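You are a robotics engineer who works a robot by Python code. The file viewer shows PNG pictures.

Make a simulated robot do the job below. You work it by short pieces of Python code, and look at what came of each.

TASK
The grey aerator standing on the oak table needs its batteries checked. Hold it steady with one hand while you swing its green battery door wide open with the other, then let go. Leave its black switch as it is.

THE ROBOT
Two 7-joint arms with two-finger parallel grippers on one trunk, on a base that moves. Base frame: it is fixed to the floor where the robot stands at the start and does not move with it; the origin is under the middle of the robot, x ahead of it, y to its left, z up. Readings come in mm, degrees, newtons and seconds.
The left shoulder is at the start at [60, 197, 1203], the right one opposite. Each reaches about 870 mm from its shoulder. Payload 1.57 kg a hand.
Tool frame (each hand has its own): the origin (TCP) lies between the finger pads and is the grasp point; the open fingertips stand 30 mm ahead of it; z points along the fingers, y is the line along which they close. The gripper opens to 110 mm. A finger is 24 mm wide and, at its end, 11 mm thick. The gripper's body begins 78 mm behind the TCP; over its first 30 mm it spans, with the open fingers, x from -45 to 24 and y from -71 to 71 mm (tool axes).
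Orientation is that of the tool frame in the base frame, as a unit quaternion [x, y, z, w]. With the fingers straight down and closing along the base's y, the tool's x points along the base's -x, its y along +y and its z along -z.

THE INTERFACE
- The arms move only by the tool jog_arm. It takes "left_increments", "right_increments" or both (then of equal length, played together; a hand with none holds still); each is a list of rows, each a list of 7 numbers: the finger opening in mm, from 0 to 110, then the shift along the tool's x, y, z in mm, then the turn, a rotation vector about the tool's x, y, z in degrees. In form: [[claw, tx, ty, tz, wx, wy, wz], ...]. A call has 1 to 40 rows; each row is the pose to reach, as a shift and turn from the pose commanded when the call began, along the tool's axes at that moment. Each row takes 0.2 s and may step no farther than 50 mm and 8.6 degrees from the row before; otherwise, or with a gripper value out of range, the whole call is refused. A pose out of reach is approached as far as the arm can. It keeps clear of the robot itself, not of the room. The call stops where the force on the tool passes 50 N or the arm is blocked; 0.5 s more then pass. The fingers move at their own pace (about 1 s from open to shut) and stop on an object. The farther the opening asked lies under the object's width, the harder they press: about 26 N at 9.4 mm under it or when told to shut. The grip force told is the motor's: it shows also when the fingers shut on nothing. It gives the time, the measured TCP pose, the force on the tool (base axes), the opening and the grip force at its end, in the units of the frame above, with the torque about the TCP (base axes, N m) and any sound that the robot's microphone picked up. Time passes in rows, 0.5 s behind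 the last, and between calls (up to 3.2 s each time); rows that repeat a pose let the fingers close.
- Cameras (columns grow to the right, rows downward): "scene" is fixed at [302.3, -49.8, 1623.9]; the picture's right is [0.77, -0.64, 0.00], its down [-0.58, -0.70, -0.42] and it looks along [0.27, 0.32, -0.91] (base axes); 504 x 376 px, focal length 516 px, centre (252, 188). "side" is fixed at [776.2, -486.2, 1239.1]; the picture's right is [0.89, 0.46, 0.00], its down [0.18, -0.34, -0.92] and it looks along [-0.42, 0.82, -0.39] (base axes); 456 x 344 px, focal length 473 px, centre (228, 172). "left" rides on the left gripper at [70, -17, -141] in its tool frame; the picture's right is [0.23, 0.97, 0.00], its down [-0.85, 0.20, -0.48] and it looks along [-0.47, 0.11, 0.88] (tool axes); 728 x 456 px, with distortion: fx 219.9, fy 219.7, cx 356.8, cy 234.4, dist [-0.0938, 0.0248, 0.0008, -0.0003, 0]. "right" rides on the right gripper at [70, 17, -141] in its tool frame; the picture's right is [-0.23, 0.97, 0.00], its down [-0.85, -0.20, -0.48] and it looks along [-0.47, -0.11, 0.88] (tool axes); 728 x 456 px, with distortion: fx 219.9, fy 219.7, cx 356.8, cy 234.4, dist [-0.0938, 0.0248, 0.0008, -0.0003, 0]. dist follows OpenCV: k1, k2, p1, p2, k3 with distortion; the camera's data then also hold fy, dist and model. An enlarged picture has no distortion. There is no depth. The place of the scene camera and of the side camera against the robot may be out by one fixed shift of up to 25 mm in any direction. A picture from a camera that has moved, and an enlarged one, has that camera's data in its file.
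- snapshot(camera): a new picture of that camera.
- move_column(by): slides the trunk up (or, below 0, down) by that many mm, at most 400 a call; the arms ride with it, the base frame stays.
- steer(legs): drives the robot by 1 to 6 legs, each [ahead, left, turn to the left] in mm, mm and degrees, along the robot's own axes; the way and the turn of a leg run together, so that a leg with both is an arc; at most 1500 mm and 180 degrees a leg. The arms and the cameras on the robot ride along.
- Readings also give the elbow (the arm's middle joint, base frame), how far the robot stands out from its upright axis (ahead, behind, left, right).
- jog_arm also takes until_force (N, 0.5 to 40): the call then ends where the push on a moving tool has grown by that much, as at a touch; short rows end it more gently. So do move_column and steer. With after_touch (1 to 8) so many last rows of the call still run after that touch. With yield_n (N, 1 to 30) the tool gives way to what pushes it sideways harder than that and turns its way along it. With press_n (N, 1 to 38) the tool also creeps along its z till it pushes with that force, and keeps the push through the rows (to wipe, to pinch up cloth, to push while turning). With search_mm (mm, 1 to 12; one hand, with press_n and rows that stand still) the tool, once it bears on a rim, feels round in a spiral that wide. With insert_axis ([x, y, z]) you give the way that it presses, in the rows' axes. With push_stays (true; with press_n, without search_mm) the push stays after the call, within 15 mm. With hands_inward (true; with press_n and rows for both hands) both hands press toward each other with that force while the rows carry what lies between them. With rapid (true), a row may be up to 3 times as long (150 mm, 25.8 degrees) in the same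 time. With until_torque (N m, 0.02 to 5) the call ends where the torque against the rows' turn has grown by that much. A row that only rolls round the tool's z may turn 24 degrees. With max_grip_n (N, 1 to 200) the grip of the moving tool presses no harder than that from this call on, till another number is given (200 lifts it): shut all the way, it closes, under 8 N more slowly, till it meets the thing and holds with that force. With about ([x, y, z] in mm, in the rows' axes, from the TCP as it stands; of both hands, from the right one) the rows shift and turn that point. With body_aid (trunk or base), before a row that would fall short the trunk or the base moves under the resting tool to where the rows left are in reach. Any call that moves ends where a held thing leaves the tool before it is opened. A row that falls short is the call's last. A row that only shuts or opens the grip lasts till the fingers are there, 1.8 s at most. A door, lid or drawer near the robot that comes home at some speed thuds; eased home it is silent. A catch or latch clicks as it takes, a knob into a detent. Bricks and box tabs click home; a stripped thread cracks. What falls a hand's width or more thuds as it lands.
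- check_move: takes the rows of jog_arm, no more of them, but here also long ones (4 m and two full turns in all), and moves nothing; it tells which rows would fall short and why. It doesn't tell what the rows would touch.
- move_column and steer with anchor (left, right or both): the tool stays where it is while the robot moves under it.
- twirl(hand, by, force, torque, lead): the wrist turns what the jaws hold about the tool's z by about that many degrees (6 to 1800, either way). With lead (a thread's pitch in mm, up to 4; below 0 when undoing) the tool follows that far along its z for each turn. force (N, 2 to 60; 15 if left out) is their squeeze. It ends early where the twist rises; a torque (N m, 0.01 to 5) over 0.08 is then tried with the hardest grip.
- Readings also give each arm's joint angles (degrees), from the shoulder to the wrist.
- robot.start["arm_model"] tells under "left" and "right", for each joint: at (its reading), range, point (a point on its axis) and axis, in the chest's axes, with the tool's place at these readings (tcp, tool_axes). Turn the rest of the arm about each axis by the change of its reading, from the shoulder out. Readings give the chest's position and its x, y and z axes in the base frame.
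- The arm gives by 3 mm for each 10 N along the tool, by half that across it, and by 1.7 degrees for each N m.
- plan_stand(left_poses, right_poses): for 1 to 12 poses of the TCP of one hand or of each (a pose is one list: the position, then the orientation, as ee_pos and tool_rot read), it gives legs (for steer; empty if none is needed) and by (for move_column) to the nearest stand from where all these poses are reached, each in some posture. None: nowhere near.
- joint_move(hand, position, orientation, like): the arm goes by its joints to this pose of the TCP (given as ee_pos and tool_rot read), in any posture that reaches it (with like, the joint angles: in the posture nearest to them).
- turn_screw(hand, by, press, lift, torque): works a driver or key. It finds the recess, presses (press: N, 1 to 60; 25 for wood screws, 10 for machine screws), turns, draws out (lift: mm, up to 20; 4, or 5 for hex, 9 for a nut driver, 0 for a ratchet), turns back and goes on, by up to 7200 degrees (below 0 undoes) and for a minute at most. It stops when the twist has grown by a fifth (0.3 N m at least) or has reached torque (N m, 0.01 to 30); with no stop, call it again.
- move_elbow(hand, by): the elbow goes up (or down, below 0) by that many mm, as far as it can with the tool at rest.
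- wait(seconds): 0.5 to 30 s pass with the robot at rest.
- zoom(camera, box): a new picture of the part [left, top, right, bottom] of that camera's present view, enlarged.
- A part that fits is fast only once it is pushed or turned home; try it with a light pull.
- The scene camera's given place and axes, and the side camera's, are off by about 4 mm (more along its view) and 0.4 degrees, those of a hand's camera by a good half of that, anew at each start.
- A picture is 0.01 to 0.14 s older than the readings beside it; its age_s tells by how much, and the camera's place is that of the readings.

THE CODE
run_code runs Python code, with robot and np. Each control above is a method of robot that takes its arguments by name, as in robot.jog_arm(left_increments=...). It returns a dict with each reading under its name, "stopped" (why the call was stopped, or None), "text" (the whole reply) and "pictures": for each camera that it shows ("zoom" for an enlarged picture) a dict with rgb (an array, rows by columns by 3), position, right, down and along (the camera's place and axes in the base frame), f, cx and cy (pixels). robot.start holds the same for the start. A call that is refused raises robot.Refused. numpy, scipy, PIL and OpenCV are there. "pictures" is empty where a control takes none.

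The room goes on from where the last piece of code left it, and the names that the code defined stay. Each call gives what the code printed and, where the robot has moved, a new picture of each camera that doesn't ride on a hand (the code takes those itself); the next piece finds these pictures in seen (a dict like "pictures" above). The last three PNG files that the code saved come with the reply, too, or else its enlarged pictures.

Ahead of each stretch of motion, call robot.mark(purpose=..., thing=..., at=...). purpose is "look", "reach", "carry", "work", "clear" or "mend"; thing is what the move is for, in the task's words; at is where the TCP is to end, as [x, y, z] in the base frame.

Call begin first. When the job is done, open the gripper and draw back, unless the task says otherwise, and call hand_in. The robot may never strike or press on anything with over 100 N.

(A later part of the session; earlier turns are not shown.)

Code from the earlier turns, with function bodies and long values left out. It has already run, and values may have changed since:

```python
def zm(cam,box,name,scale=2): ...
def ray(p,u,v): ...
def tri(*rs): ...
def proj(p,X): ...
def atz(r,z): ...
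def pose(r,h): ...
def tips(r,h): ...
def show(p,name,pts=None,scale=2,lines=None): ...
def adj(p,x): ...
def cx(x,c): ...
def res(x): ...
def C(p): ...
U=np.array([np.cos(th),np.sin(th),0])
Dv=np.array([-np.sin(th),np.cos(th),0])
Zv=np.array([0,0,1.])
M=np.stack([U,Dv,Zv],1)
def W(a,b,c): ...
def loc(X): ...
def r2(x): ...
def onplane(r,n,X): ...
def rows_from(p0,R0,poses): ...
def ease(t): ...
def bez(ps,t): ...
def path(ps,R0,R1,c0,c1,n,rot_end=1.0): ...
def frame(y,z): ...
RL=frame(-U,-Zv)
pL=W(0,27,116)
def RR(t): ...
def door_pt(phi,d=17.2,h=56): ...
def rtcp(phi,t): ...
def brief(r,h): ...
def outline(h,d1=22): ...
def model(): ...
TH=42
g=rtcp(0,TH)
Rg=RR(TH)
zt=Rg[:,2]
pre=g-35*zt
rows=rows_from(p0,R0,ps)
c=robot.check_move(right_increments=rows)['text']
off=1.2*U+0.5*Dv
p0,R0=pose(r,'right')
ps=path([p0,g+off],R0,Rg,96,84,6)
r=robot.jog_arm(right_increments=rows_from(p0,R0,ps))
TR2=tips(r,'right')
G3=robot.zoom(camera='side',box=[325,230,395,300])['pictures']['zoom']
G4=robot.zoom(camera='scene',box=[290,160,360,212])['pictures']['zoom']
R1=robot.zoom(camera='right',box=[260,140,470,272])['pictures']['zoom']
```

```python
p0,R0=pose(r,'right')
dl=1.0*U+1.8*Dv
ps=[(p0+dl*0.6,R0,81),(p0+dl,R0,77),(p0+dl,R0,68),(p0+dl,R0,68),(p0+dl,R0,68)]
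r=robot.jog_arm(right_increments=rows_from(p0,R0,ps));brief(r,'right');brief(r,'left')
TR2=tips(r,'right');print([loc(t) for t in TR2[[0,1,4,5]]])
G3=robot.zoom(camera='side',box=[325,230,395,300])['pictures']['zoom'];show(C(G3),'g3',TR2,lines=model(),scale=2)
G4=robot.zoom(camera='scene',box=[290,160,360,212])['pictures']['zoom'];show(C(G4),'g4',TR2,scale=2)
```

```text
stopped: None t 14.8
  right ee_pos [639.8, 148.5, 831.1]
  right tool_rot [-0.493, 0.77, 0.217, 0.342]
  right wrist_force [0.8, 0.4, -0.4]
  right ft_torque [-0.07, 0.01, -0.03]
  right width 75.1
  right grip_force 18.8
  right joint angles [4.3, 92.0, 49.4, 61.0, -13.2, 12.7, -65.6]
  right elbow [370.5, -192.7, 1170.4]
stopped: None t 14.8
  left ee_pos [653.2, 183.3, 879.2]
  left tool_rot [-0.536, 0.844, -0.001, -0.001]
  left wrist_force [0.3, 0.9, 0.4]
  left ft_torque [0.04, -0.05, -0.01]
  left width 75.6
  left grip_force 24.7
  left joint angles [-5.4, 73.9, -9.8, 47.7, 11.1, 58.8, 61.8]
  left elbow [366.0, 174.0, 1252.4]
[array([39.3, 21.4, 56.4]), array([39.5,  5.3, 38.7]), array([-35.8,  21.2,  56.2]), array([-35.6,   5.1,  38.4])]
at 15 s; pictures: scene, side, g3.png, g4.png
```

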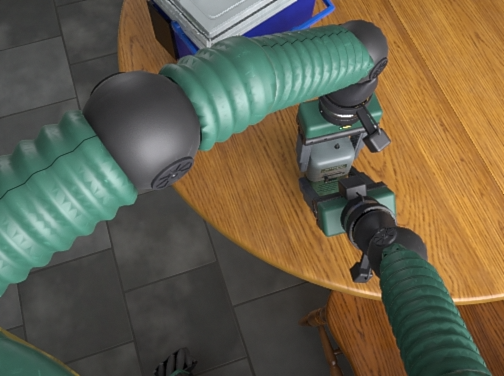

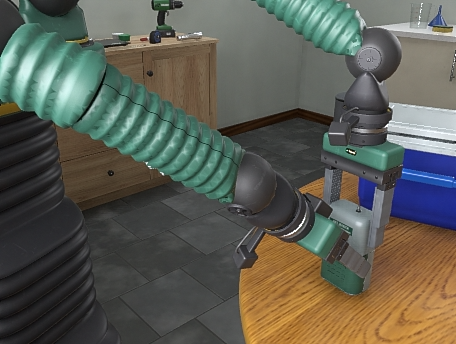

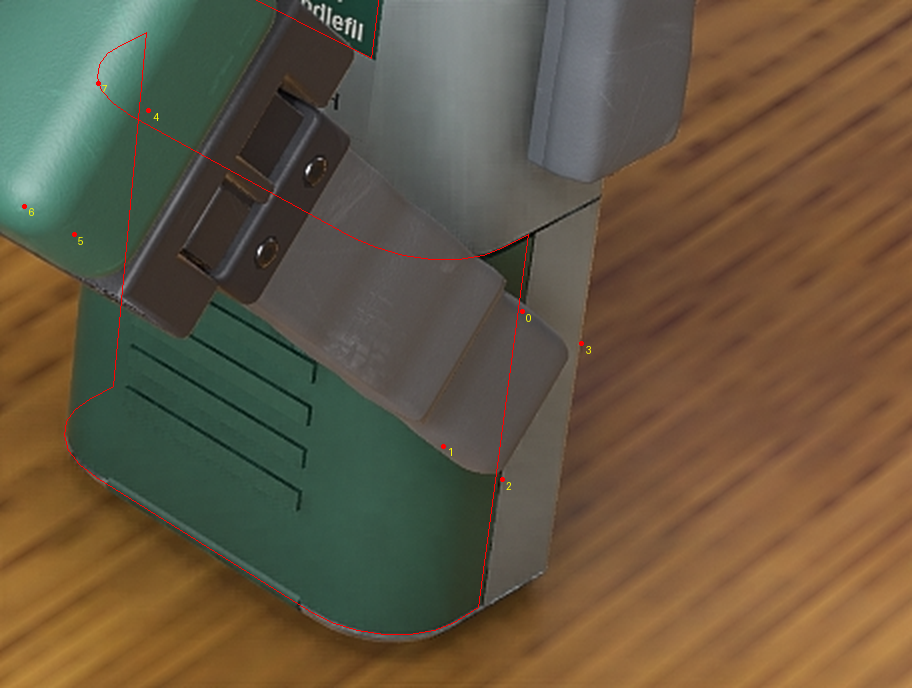

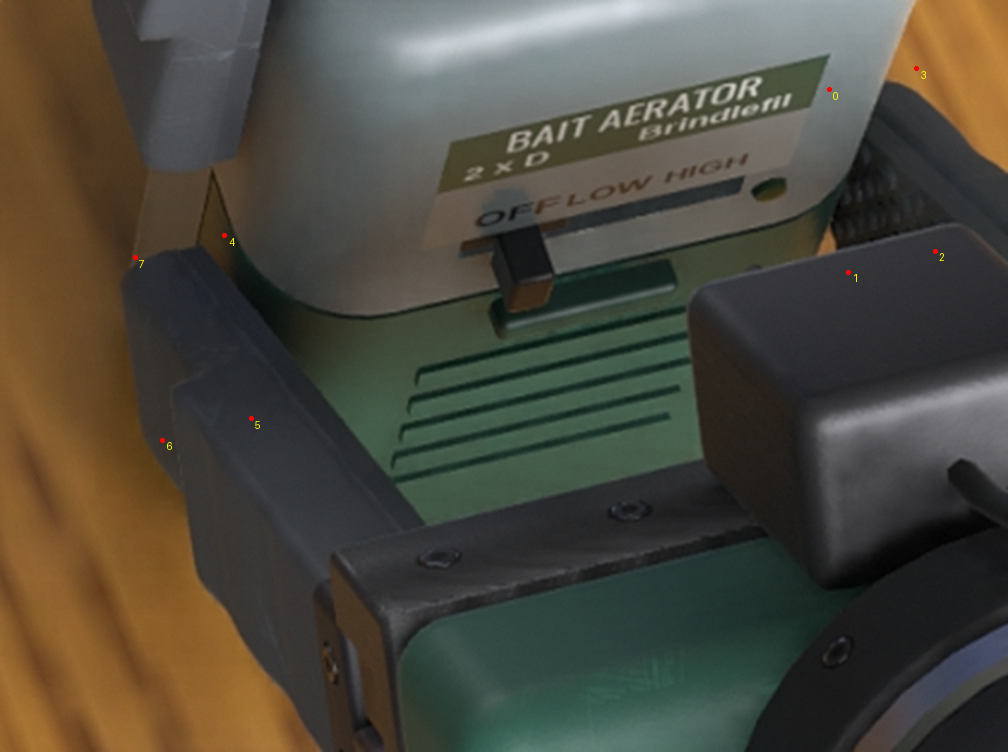

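```python
def dp(phi): return door_pt(phi,d=16.5,h=55.5)
pg,Rgm=pose(r,'right')
robot.mark(purpose='work',thing='green battery door',at=[float(v) for v in (pg+dp(86)-dp(0)).round(0)])
ps=[(pg+dp(f)-dp(0),Rgm,68) for f in (1.5,4,7,10.5,14.5,18.5,22,25)]
r=robot.jog_arm(right_increments=rows_from(pg,Rgm,ps),until_force=18);print(r['text'])
G3=robot.zoom(camera='side',box=[285,195,405,305])['pictures']['zoom'];show(C(G3),'g3',lines=model(),scale=2)
G4=robot.zoom(camera='scene',box=[285,150,375,220])['pictures']['zoom'];show(C(G4),'g4',scale=2)
L2=robot.zoom(camera='left',box=[280,110,460,222])['pictures']['zoom'];show(L2,'l2',scale=2)
```

```text
time: 16.8
left_ee_pos: [652.9, 180.0, 880.7]
left_tool_rot: [-0.537, 0.844, -0.002, -0.005]
left_wrist_force: [-0.7, -3.3, 1.2]
left_ft_torque: [-0.2, 0.27, 0.04]
left_width: 75.6
left_grip_force: 24.8
left_joint angles: [-5.3, 74.2, -9.6, 47.2, 11.3, 59.4, 61.8]
left_elbow: [366.3, 172.1, 1255.4]
right_ee_pos: [630.0, 127.2, 834.0]
right_tool_rot: [-0.493, 0.768, 0.22, 0.346]
right_wrist_force: [1.0, 2.9, 0.9]
right_ft_torque: [0.23, -0.13, -0.05]
right_width: 75.2
right_grip_force: 19.2
right_joint angles: [9.4, 90.8, 50.1, 68.0, -14.1, 10.1, -67.2]
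right_elbow: [371.1, -222.6, 1175.2]
right joints allow a turn about the tool's z of: [300.0, -140.0]
trunk travel left (down, up): [-698.0, 292.0]
robot x, y, heading: [-1.9, 1.1, -0.1]
stands out: [715.0, 311.0, 291.0, 300.0]
chest position: [4.2, 0.9, 1202.8]
chest axes: [[1.0, 0.0, -0.003], [0.0, 1.0, 0.0], [0.003, 0.0, 1.0]]
at 17 s; pictures: scene, side, g3.png, g4.png, l2.png
```

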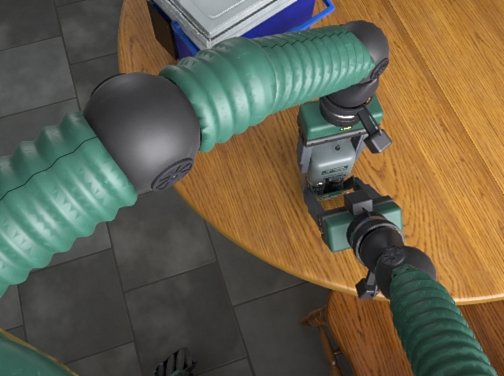

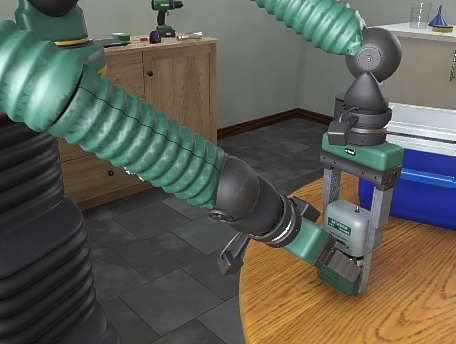

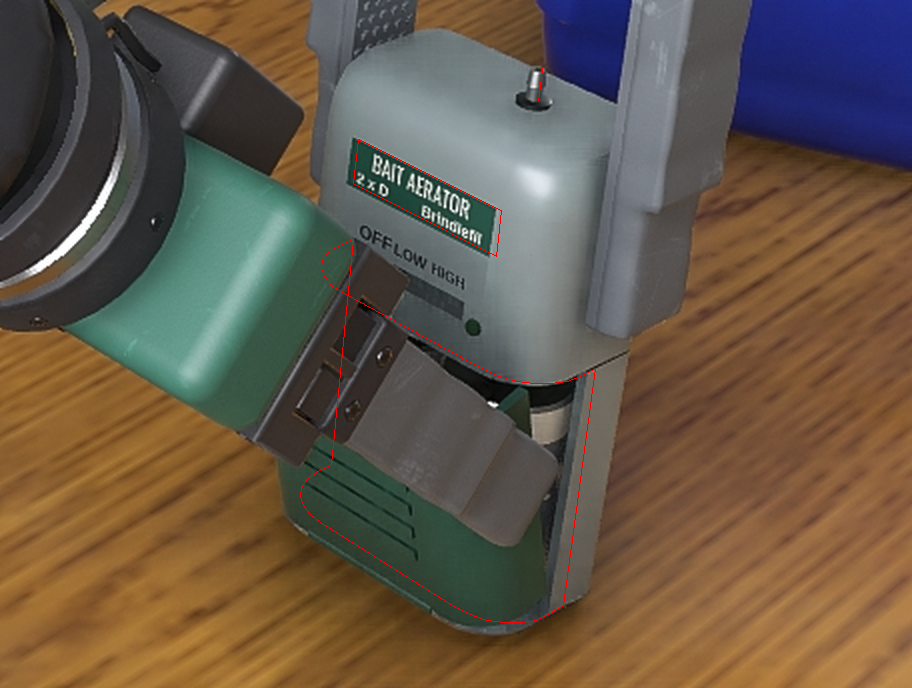

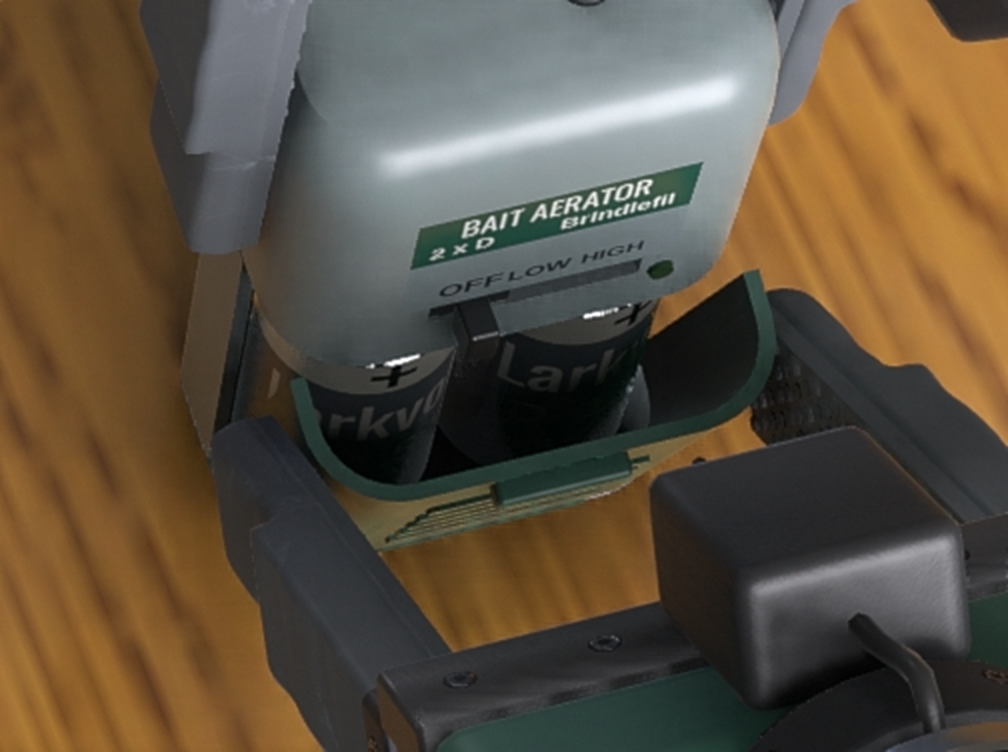

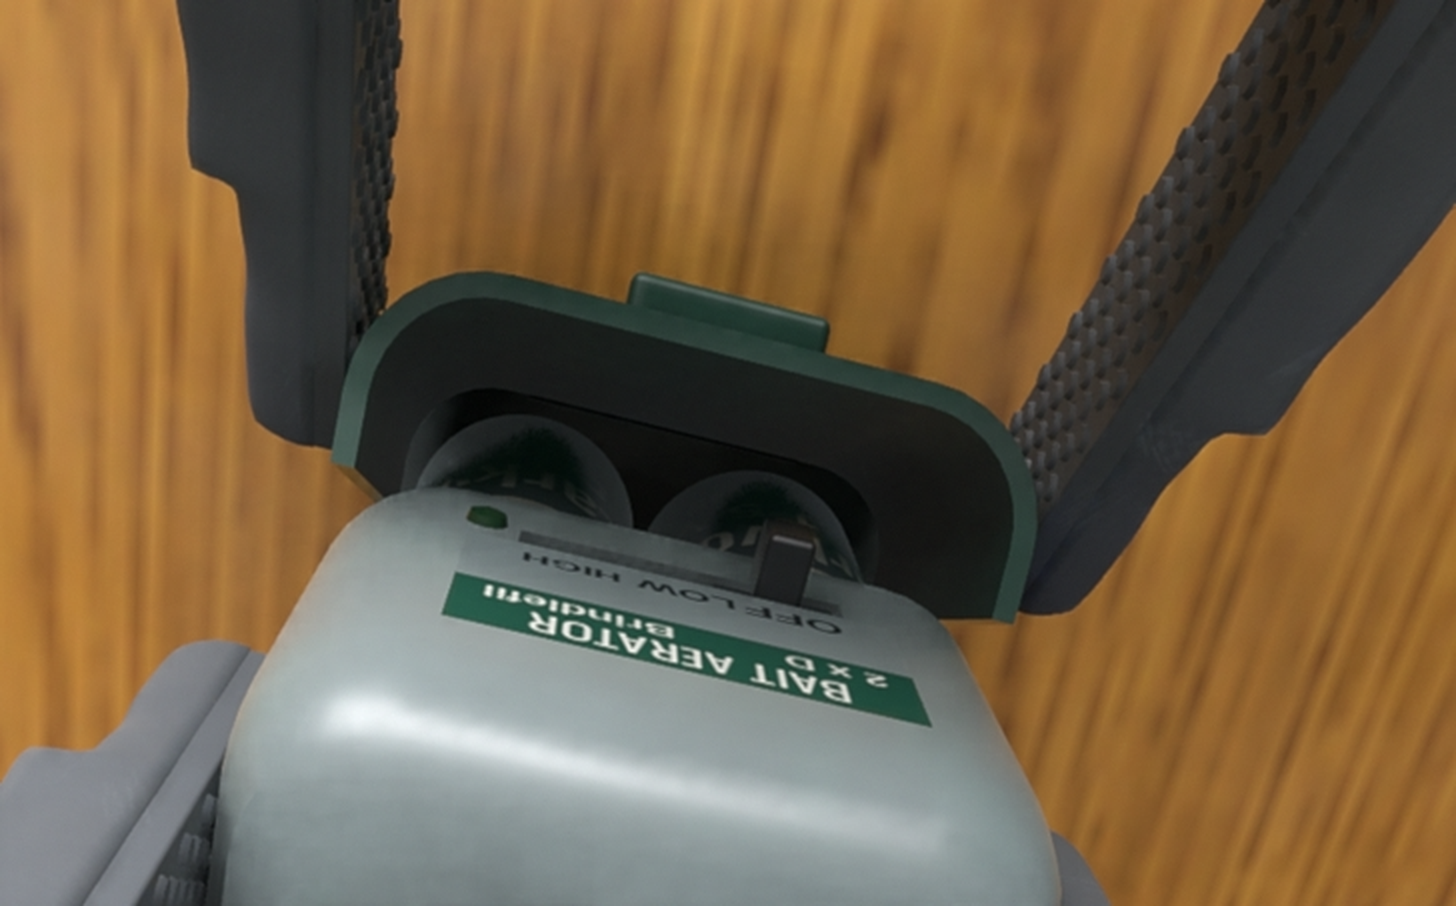

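```python
p1,R1m=pose(r,'right')
fs=[25.5,27,30,34,38.5,43,47.5,52,56.5,61,65,69,72.5,75.5,78,80]
ps=[(p1+dp(f)-dp(25),R1m,68) for f in fs]
r=robot.jog_arm(right_increments=rows_from(p1,R1m,ps),until_force=8,max_grip_n=8);print(r['text'])
G3=robot.zoom(camera='side',box=[275,195,405,315])['pictures']['zoom'];show(C(G3),'g3',lines=model(),scale=2)
G4=robot.zoom(camera='scene',box=[275,150,385,235])['pictures']['zoom'];show(C(G4),'g4',scale=2)
L2=robot.zoom(camera='left',box=[270,70,490,208])['pictures']['zoom'];show(L2,'l2',scale=2)
```

```text
time: 20.4
left_ee_pos: [653.9, 181.8, 879.9]
left_tool_rot: [-0.536, 0.844, 0.002, 0.0]
left_wrist_force: [-0.9, -1.1, 1.0]
left_ft_torque: [0.1, 0.08, -0.02]
left_width: 75.6
left_grip_force: 25.4
left_joint angles: [-5.6, 74.0, -10.0, 47.7, 11.0, 58.9, 62.0]
left_elbow: [368.2, 172.4, 1253.9]
right_ee_pos: [609.0, 86.3, 801.4]
right_tool_rot: [-0.492, 0.769, 0.218, 0.345]
right_wrist_force: [-1.0, 0.0, 1.9]
right_ft_torque: [0.11, -0.12, -0.01]
right_width: 75.8
right_grip_force: 9.0
right_joint angles: [16.6, 94.1, 50.5, 73.6, -16.9, 7.5, -71.3]
right_elbow: [364.4, -261.5, 1156.5]
right joints allow a turn about the tool's z of: [310.0, -140.0]
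trunk travel left (down, up): [-698.0, 292.0]
robot x, y, heading: [-1.9, 1.1, -0.1]
stands out: [715.0, 311.0, 291.0, 339.0]
chest position: [3.5, -0.5, 1201.2]
chest axes: [[1.0, 0.0, -0.003], [0.0, 1.0, 0.0003], [0.003, -0.0003, 1.0]]
at 20 s; pictures: scene, side, g3.png, g4.png, l2.png
```

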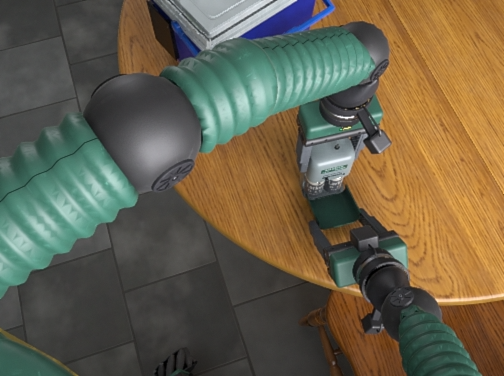

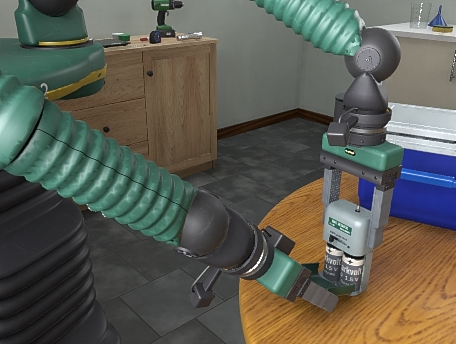

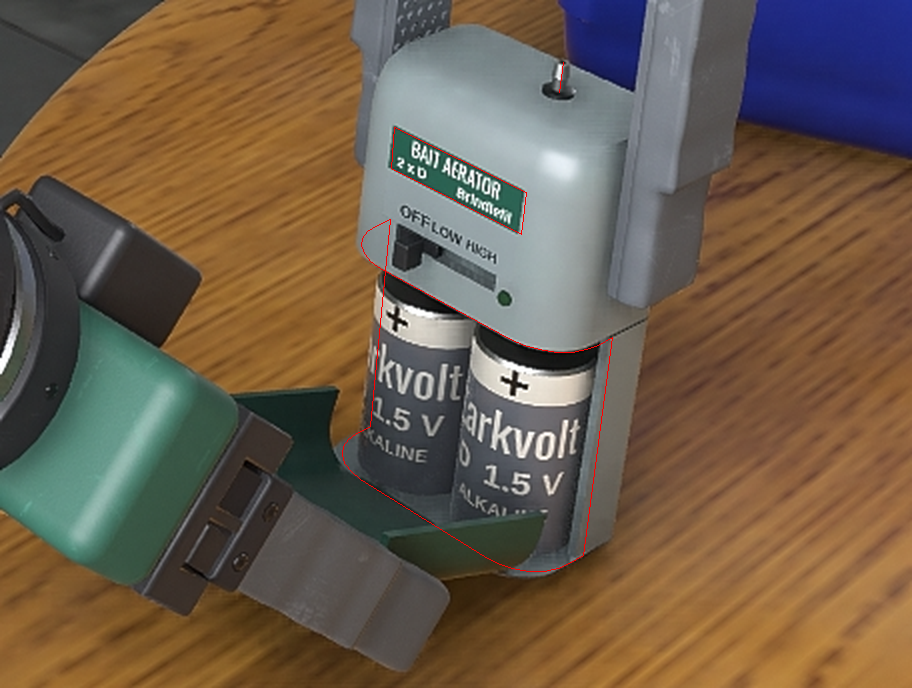

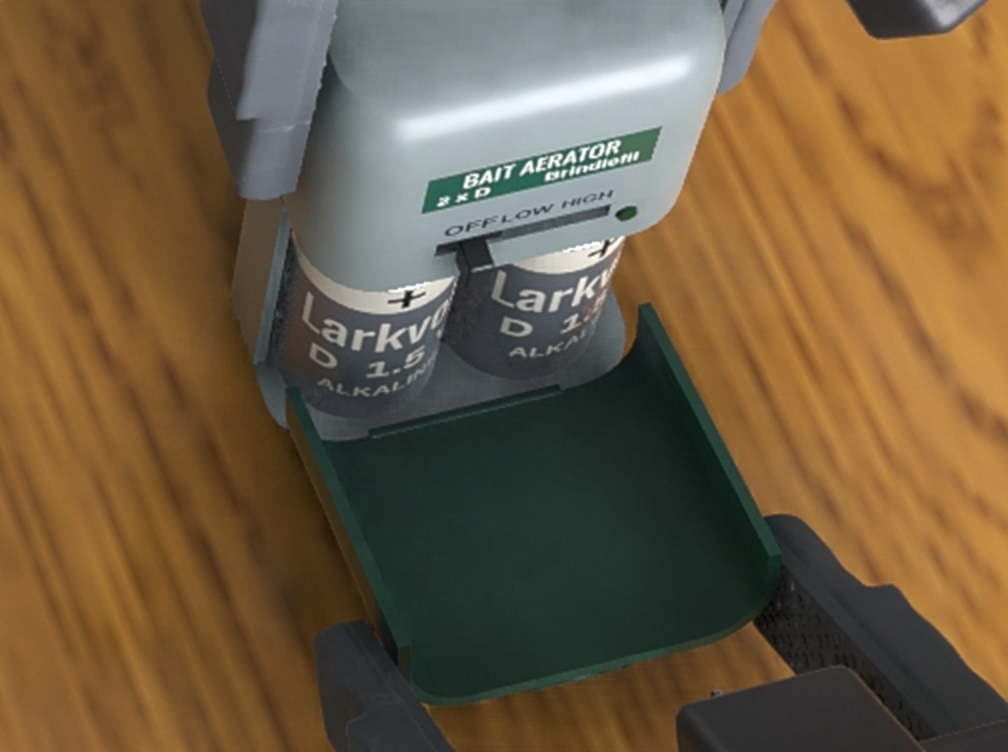

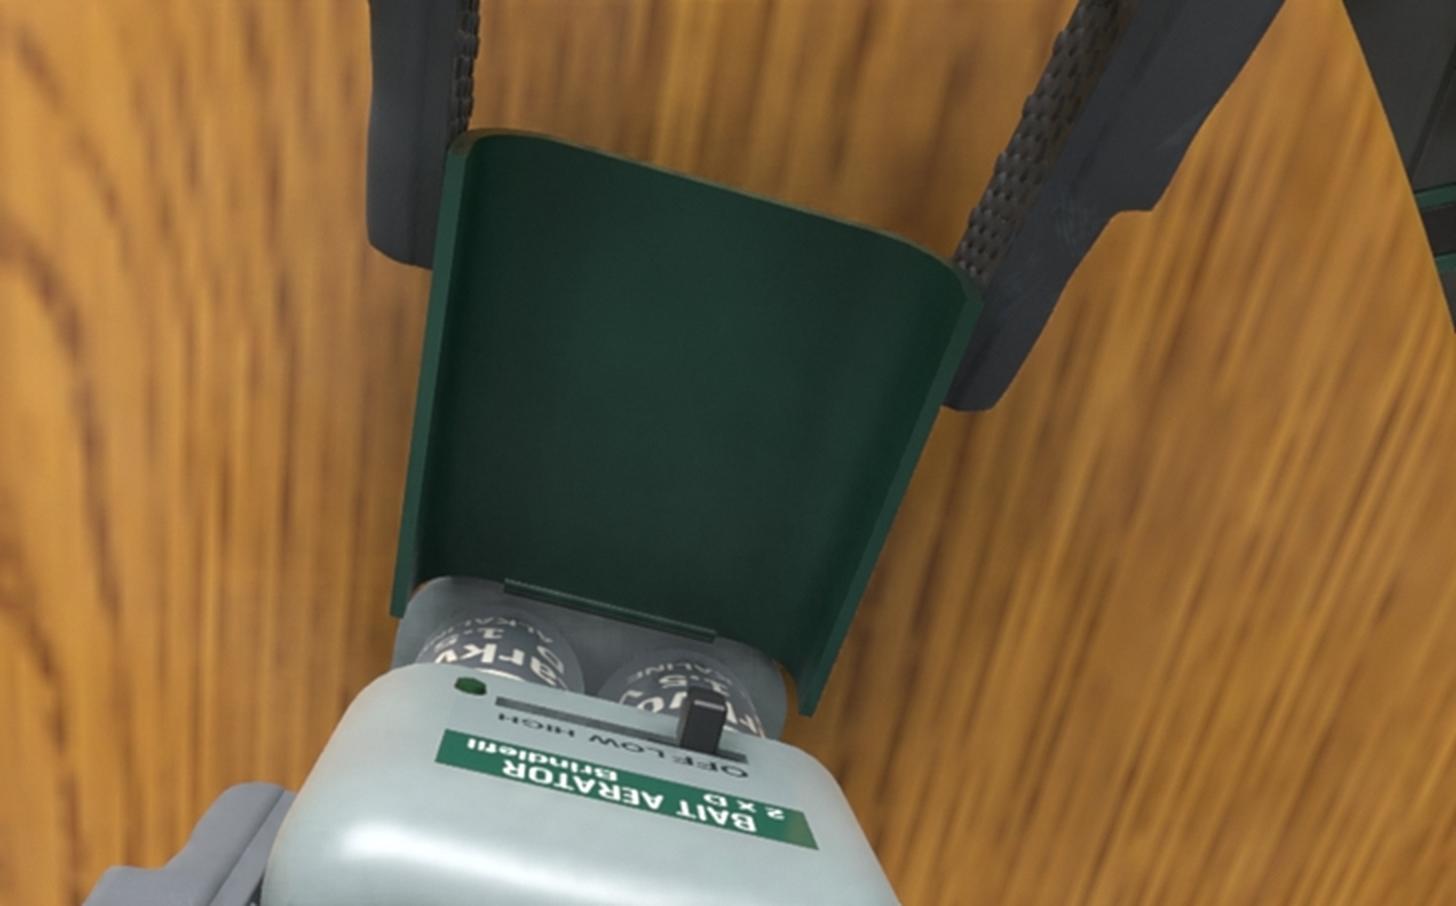

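```python
a=tri(ray(C(G3),546/2,516/2),ray(C(G4),650/2,303/2));b=tri(ray(C(G3),387/2,540/2),ray(C(G4),780/2,556/2))
print(a,b,loc(a[0]),loc(b[0]));v=loc(b[0])-loc(a[0]);print(np.degrees(np.arctan2(-v[1],v[2])),np.linalg.norm(v))
TR2=tips(r,'right');print([loc(t) for t in TR2[[0,1,4,5]]])
print(loc(onplane(ray(C(G3),408/2,672/2),U,W(49.5,0,0))))
```

```text
(array([677.4, 144.8, 784.3]), [0.1, 0.1]) (array([649.8,  86.1, 806.1]), [0.2, 0.2]) [37.5  3.6 20.8] [ 37.3 -61.3  42.6]
71.43272859590415 68.46378604780777
[array([ 38.1, -47.9,  27. ]), array([ 38.2, -63.9,   9.1]), array([-37.7, -48.1,  26.7]), array([-37.6, -64.1,   8.8])]
[ 49.5 -63.7  10.8]
at 20 s; pictures: none, as the robot has not moved
```

```python
p1,R1m=pose(r,'right')
dl=-9.5*Zv-3.5*Dv
ps=[(p1+dl*t,R1m,68) for t in (.2,.45,.7,.9,1)]
r=robot.jog_arm(right_increments=rows_from(p1,R1m,ps),until_force=6);brief(r,'right')
TR2=tips(r,'right');print([loc(t) for t in TR2[[0,1,4,5]]])
p2,R2m=pose(r,'right')
back=p2-70*Dv+110*Zv
robot.mark(purpose='clear',thing='green battery door',at=[float(v) for v in back.round(0)])
r=robot.jog_arm(right_increments=[[92,0,0,0,0,0,0]]);print(r['text'])
G3=robot.zoom(camera='side',box=[275,195,405,315])['pictures']['zoom'];show(C(G3),'g3',scale=2)
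G4=robot.zoom(camera='scene',box=[275,150,385,235])['pictures']['zoom'];show(C(G4),'g4',scale=2)
R1=robot.zoom(camera='right',box=[240,130,490,290])['pictures']['zoom'];show(R1,'r1',scale=1)
```

```text
stopped: None t 21.7
  right ee_pos [607.8, 83.2, 793.8]
  right tool_rot [-0.494, 0.768, 0.219, 0.344]
  right wrist_force [-1.3, -0.3, 2.0]
  right ft_torque [0.07, -0.12, 0.05]
  right width 75.8
  right grip_force 8.9
  right joint angles [17.0, 95.6, 50.9, 72.5, -17.6, 8.2, -72.4]
  right elbow [360.4, -262.5, 1150.4]
[array([ 38.2, -51. ,  19.3]), array([ 38.4, -67.1,   1.5]), array([-37.6, -51.6,  19.1]), array([-37.4, -67.6,   1.2])]
time: 22.2
left_ee_pos: [654.2, 182.1, 879.9]
left_tool_rot: [-0.537, 0.844, 0.002, 0.001]
left_wrist_force: [-0.3, 0.5, 1.5]
left_mean force: [0.02, 0.13, 1.3]
left_ft_torque: [0.11, 0.09, 0.03]
left_width: 75.6
left_grip_force: 25.7
left_joint angles: [-5.6, 73.9, -10.0, 47.7, 11.0, 58.8, 62.1]
left_elbow: [368.2, 172.4, 1253.9]
right_ee_pos: [609.5, 82.2, 794.2]
right_tool_rot: [-0.494, 0.768, 0.22, 0.343]
right_wrist_force: [-0.7, 0.3, -0.6]
right_mean force: [-0.21, -0.53, 0.47]
right_ft_torque: [0.01, 0.01, 0.04]
right_width: 91.6
right_grip_force: 0.1
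right_joint angles: [17.1, 95.8, 51.1, 72.3, -17.7, 8.4, -72.5]
right_elbow: [361.8, -261.0, 1151.4]
right joints allow a turn about the tool's z of: [310.0, -140.0]
trunk travel left (down, up): [-698.0, 292.0]
robot x, y, heading: [-1.9, 1.1, -0.1]
stands out: [715.0, 311.0, 291.0, 341.0]
chest position: [3.7, -0.2, 1201.2]
chest axes: [[1.0, 0.0, -0.0031], [0.0, 1.0, 0.0001], [0.0031, -0.0001, 1.0]]
at 22 s; pictures: scene, side, g3.png, g4.png, r1.png
```

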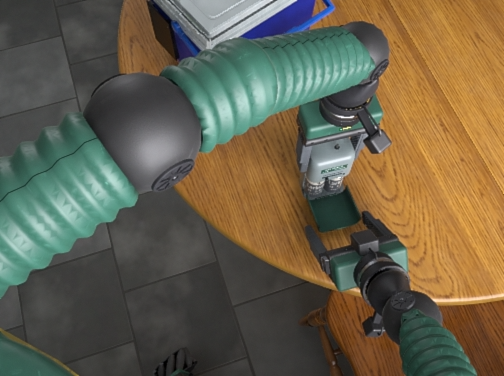

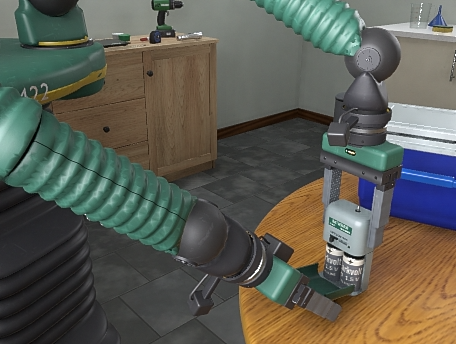

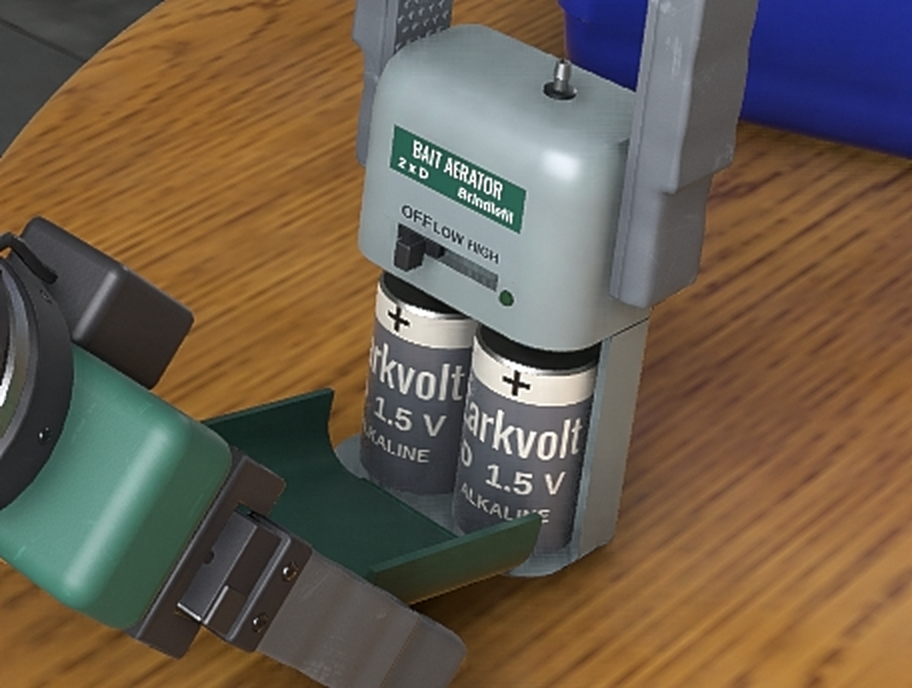

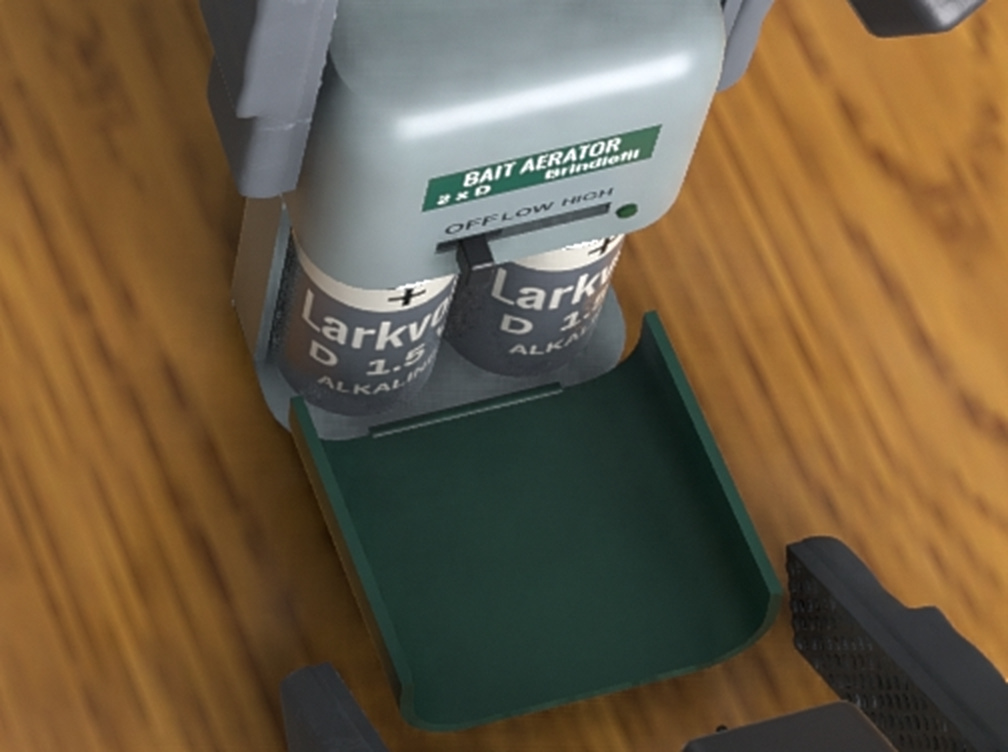

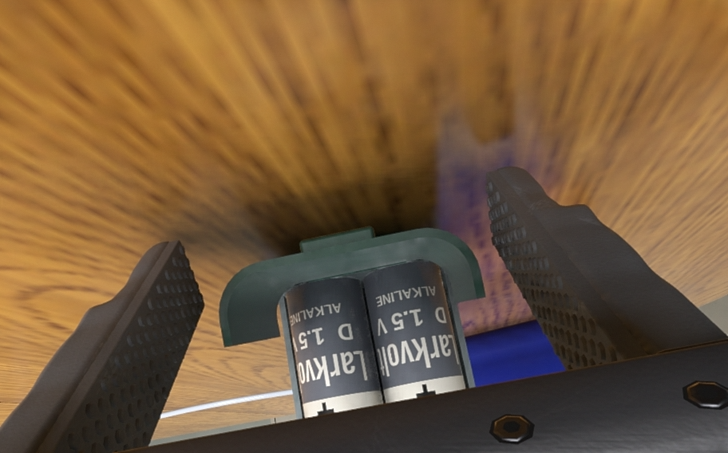

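```python
a=tri(ray(C(G3),541/2,517/2),ray(C(G4),655/2,311/2));b=tri(ray(C(G3),374/2,573/2),ray(C(G4),782/2,592/2))
print(a,b,loc(a[0]),loc(b[0]));v=loc(b[0])-loc(a[0]);print(np.degrees(np.arctan2(-v[1],v[2])),np.linalg.norm(v))
print(loc(onplane(ray(C(G3),608/2,545/2),U,W(38,0,0))))
```

```text
(array([676.6, 142.7, 785.1]), [0.1, 0.1]) (array([648.3,  81.9, 798.4]), [0.1, 0.1]) [37.7  1.3 21.6] [ 37.7 -65.7  34.9]
78.77231808606449 68.30732025193201
[38.  33.2 -1.9]
at 22 s; pictures: none, as the robot has not moved
```

```python
p1,R1m=pose(r,'right')
T=tips(r,'right');low=(loc(T[1])+loc(T[5]))/2;print(low)
def tcp_for(u,d,h): return p1+M@(np.array([u,d,h])-low)
robot.mark(purpose='work',thing='green battery door',at=[float(v) for v in tcp_for(0,-60,22.5).round(0)])
ps=[(tcp_for(u,d,h),R1m,c) for u,d,h,c in[(2,-67.5,8,92),(1.5,-66,21,92),(1,-63,34,92),(.5,-59,41,86),(.3,-57,41,72),(.3,-57,39,65)]]
r=robot.jog_arm(right_increments=rows_from(p1,R1m,ps));brief(r,'right')
T=tips(r,'right');print(loc(T[1]),loc(T[5]))
p2,R2m=pose(r,'right')
e=tcp_for(0.3,-60,22.5)
ps=[(p2+(e-p2)*t,R2m,65) for t in(.22,.44,.62,.76,.87,.95,1)]
r=robot.jog_arm(right_increments=rows_from(p2,R2m,ps),until_force=3);print(r['text'])
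T=tips(r,'right');print(loc(T[1]),loc(T[5]))
G3=robot.zoom(camera='side',box=[275,195,405,315])['pictures']['zoom'];show(C(G3),'g3',scale=2)
G4=robot.zoom(camera='scene',box=[275,150,385,235])['pictures']['zoom'];show(C(G4),'g4',scale=2)
R1=robot.zoom(camera='right',box=[240,130,490,290])['pictures']['zoom'];show(R1,'r1',scale=1)
```

```text
[  2.3  -67.55   1.75]
stopped: None t 23.9
  right ee_pos [611.4, 93.6, 831.5]
  right tool_rot [-0.493, 0.77, 0.218, 0.341]
  right wrist_force [-0.5, 0.5, 0.4]
  right ft_torque [-0.02, -0.01, 0.0]
  right width 76.6
  right grip_force 0.1
  right joint angles [15.6, 89.2, 49.5, 76.5, -15.5, 7.5, -68.2]
  right elbow [366.7, -255.1, 1184.3]
[ 37.6 -56.4  39. ] [-39.  -56.7  38.9]
time: 26.3
left_ee_pos: [654.2, 181.9, 879.8]
left_tool_rot: [-0.538, 0.843, 0.002, 0.003]
left_wrist_force: [0.9, -1.0, 0.5]
left_ft_torque: [0.06, -0.03, 0.01]
left_width: 75.6
left_grip_force: 25.3
left_joint angles: [-5.8, 74.0, -10.2, 47.7, 10.9, 58.7, 62.4]
left_elbow: [365.0, 173.1, 1254.5]
right_ee_pos: [611.5, 89.1, 814.9]
right_tool_rot: [-0.493, 0.77, 0.221, 0.34]
right_wrist_force: [-0.9, 0.2, 1.7]
right_ft_torque: [0.08, 0.09, 0.03]
right_width: 64.4
right_grip_force: 0.1
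right_joint angles: [16.2, 92.0, 50.2, 74.4, -16.4, 8.5, -69.7]
right_elbow: [363.5, -256.5, 1168.5]
right joints allow a turn about the tool's z of: [310.0, -140.0]
trunk travel left (down, up): [-698.0, 292.0]
robot x, y, heading: [-1.9, 1.1, -0.1]
stands out: [715.0, 311.0, 291.0, 337.0]
chest position: [3.3, -0.1, 1201.2]
chest axes: [[1.0, 0.0, -0.0028], [0.0, 1.0, 0.0], [0.0028, 0.0, 1.0]]
stopped in row 7 (right hand): the force on the tool changed by as much as was asked; the commanded pose now lies on the row's line, as far along as the tool got
[ 33.3 -60.3  22.2] [-31.1 -60.8  22.5]
at 26 s; pictures: scene, side, g3.png, g4.png, r1.png
```

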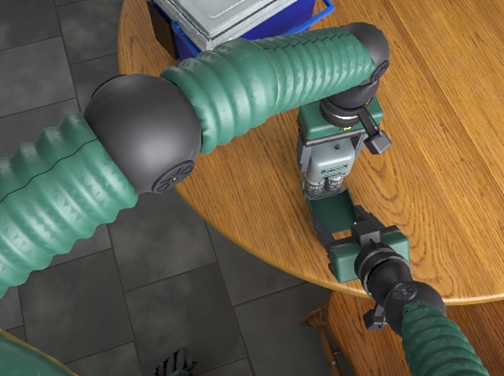

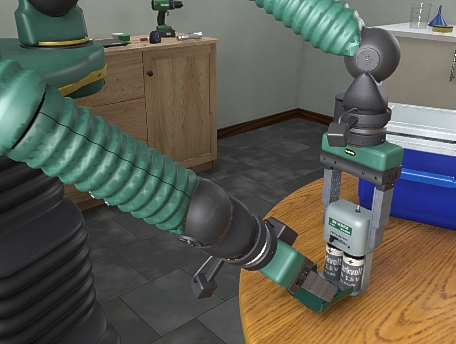

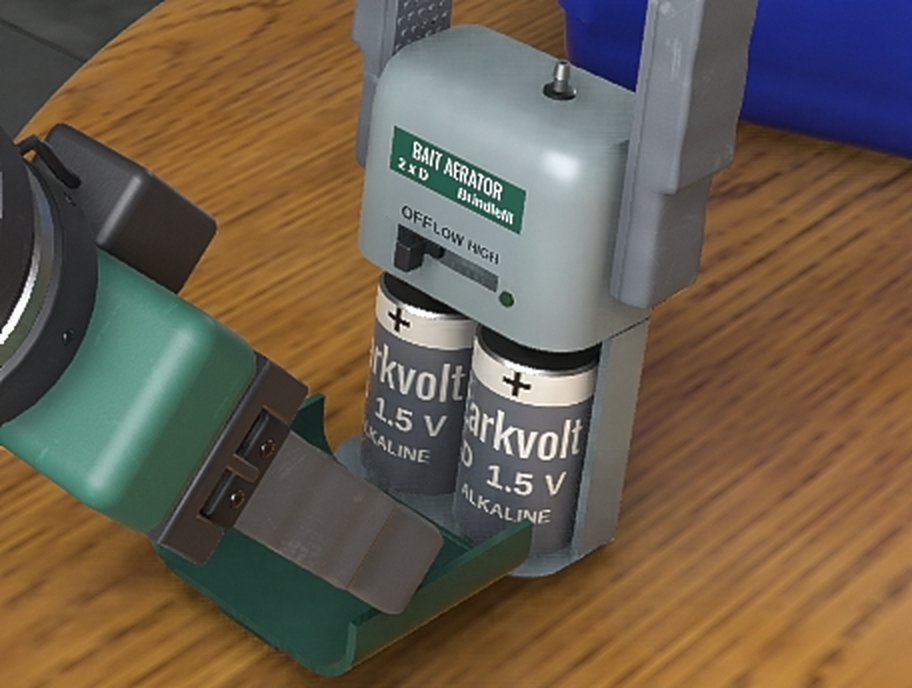

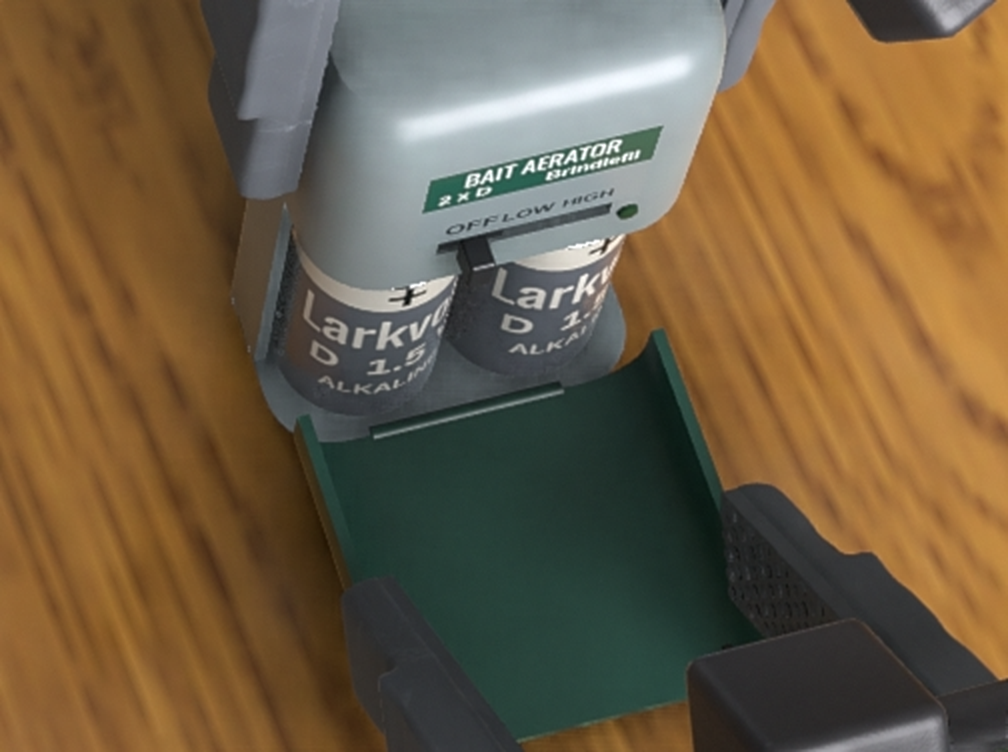

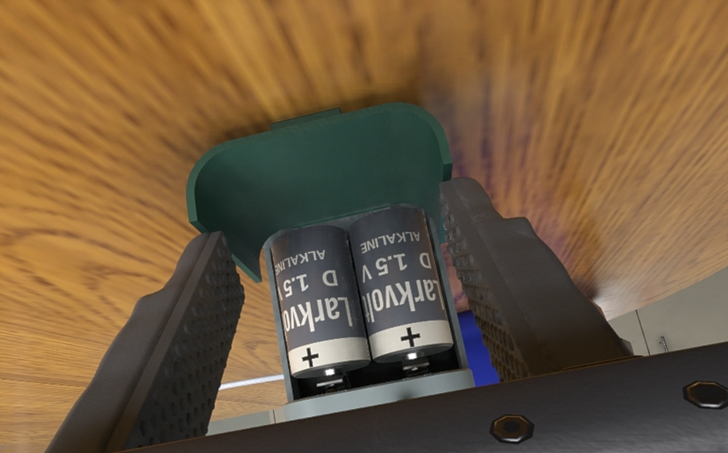

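```python
p1,R1m=pose(r,'right')
back=p1-90*Dv+100*Zv
robot.mark(purpose='clear',thing='green battery door',at=[float(v) for v in back.round(0)])
ps=path([p1,p1+45*Zv-10*Dv,back],R1m,R1m,65,65,8)
ps=[(p,R,c) for (p,R,_),c in zip(ps,(65,65,75,87,99,110,110,110))]
r=robot.jog_arm(right_increments=rows_from(p1,R1m,ps));brief(r,'right')
p1,R1m=pose(r,'left')
up=p1+130*Zv
robot.mark(purpose='clear',thing='grey aerator',at=[float(v) for v in up.round(0)])
ps=[(p1,R1m,c) for c in(82,96,108)]+path([p1,up],R1m,R1m,110,110,8)
r=robot.jog_arm(left_increments=rows_from(p1,R1m,ps));print(r['text'])
G3=robot.zoom(camera='side',box=[275,195,405,320])['pictures']['zoom'];show(C(G3),'g3',lines=model()[4:],scale=2)
G4=robot.zoom(camera='scene',box=[270,130,400,240])['pictures']['zoom'];show(C(G4),'g4',scale=2)
B2=zm('side',[315,232,379,300],'b')
```

```text
stopped: None t 28.9
  right ee_pos [571.7, 8.8, 912.9]
  right tool_rot [-0.491, 0.772, 0.219, 0.34]
  right wrist_force [0.2, -0.8, 0.1]
  right ft_torque [0.02, 0.02, -0.01]
  right width 109.8
  right grip_force 0.1
  right joint angles [33.2, 73.8, 52.1, 100.0, -15.5, 7.2, -67.1]
  right elbow [327.6, -342.2, 1268.1]
time: 32.6
left_ee_pos: [654.4, 182.8, 1009.2]
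left_tool_rot: [-0.538, 0.843, 0.0, 0.004]
left_wrist_force: [0.4, 0.3, -0.2]
left_ft_torque: [0.01, 0.02, -0.01]
left_width: 107.7
left_grip_force: 0.0
left_joint angles: [-6.1, 60.4, -11.0, 50.0, 9.9, 69.9, 62.3]
left_elbow: [347.1, 173.0, 1325.1]
right_ee_pos: [571.9, 8.9, 912.7]
right_tool_rot: [-0.491, 0.772, 0.219, 0.34]
right_wrist_force: [-0.1, 0.6, -0.7]
right_ft_torque: [0.01, -0.03, -0.03]
right_width: 109.8
right_grip_force: 0.0
right_joint angles: [33.1, 73.8, 52.0, 100.0, -15.5, 7.2, -67.1]
right_elbow: [327.6, -342.2, 1268.1]
left joints allow a turn about the tool's z of: [250.0, -120.0]
trunk travel left (down, up): [-698.0, 292.0]
robot x, y, heading: [-1.9, 1.1, -0.1]
stands out: [724.0, 311.0, 291.0, 419.0]
chest position: [3.7, -0.5, 1201.2]
chest axes: [[1.0, 0.0, -0.0032], [0.0, 1.0, 0.0003], [0.0032, -0.0003, 1.0]]
at 33 s; pictures: scene, side, g3.png, g4.png, b.png
```

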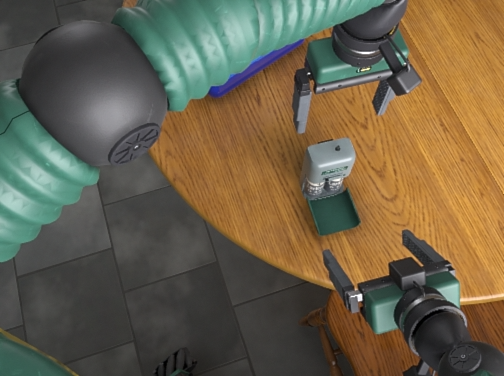

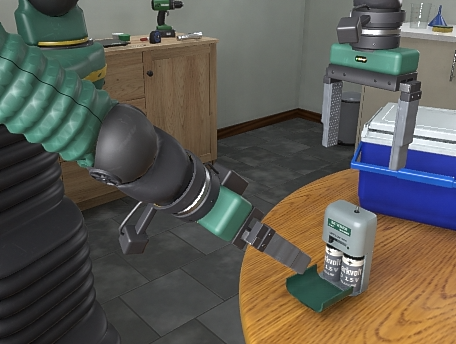

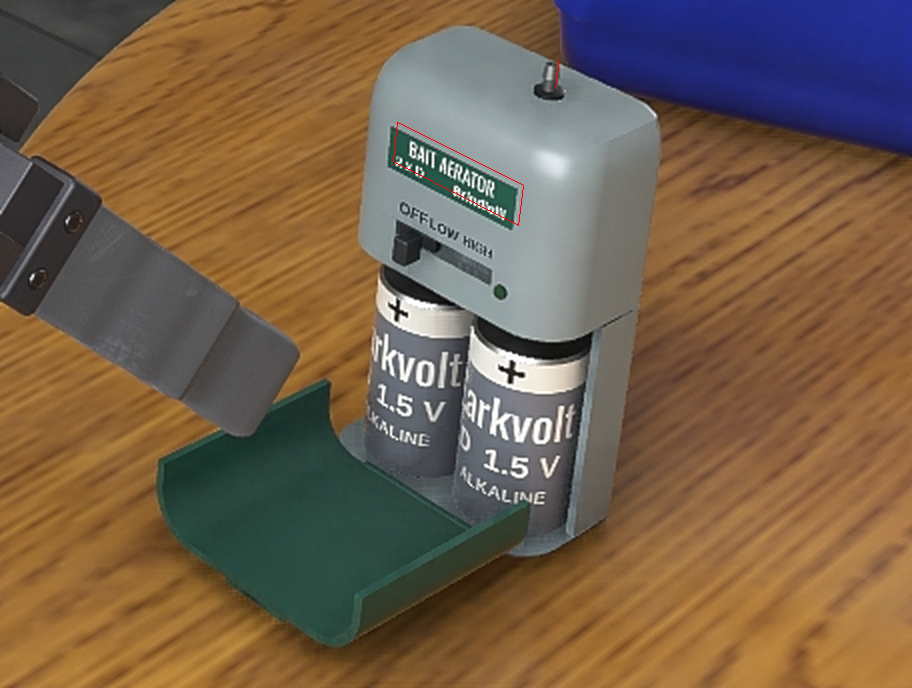

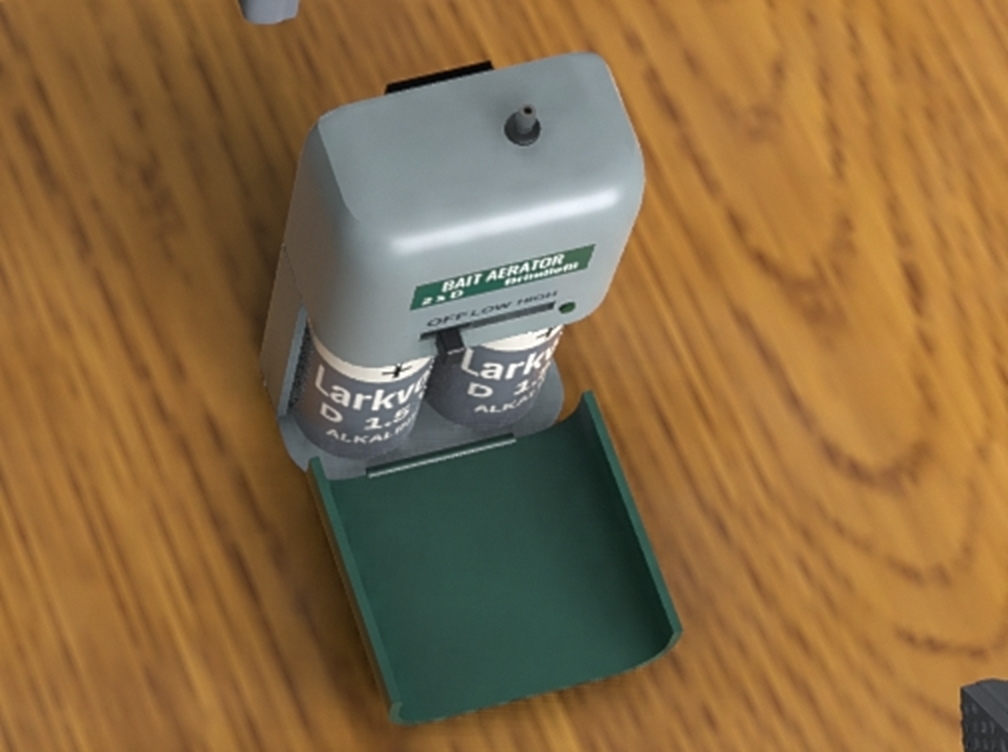

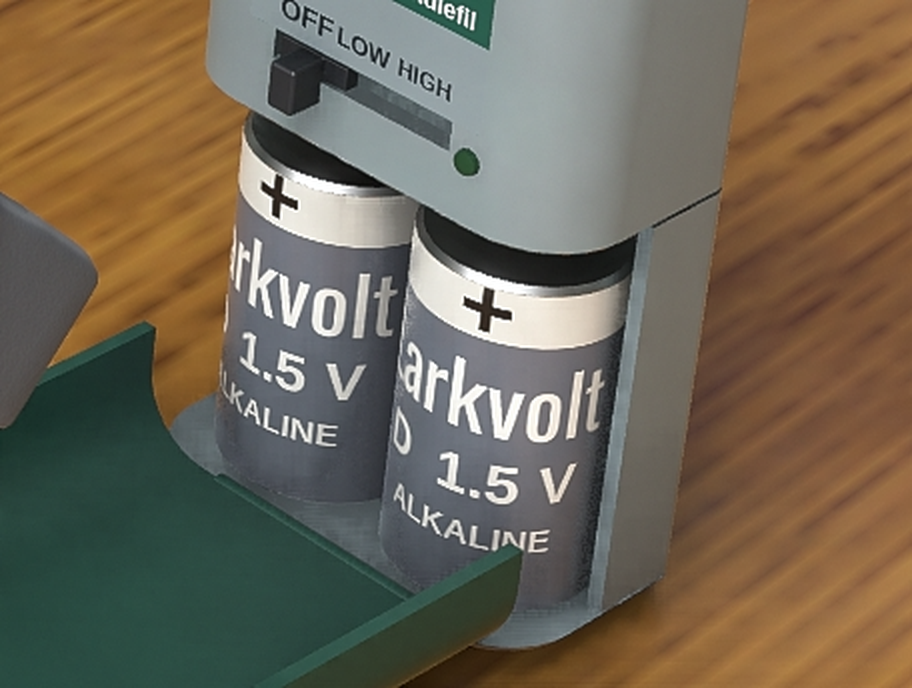

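Request:
hand_in()

```text
Handed in.
```

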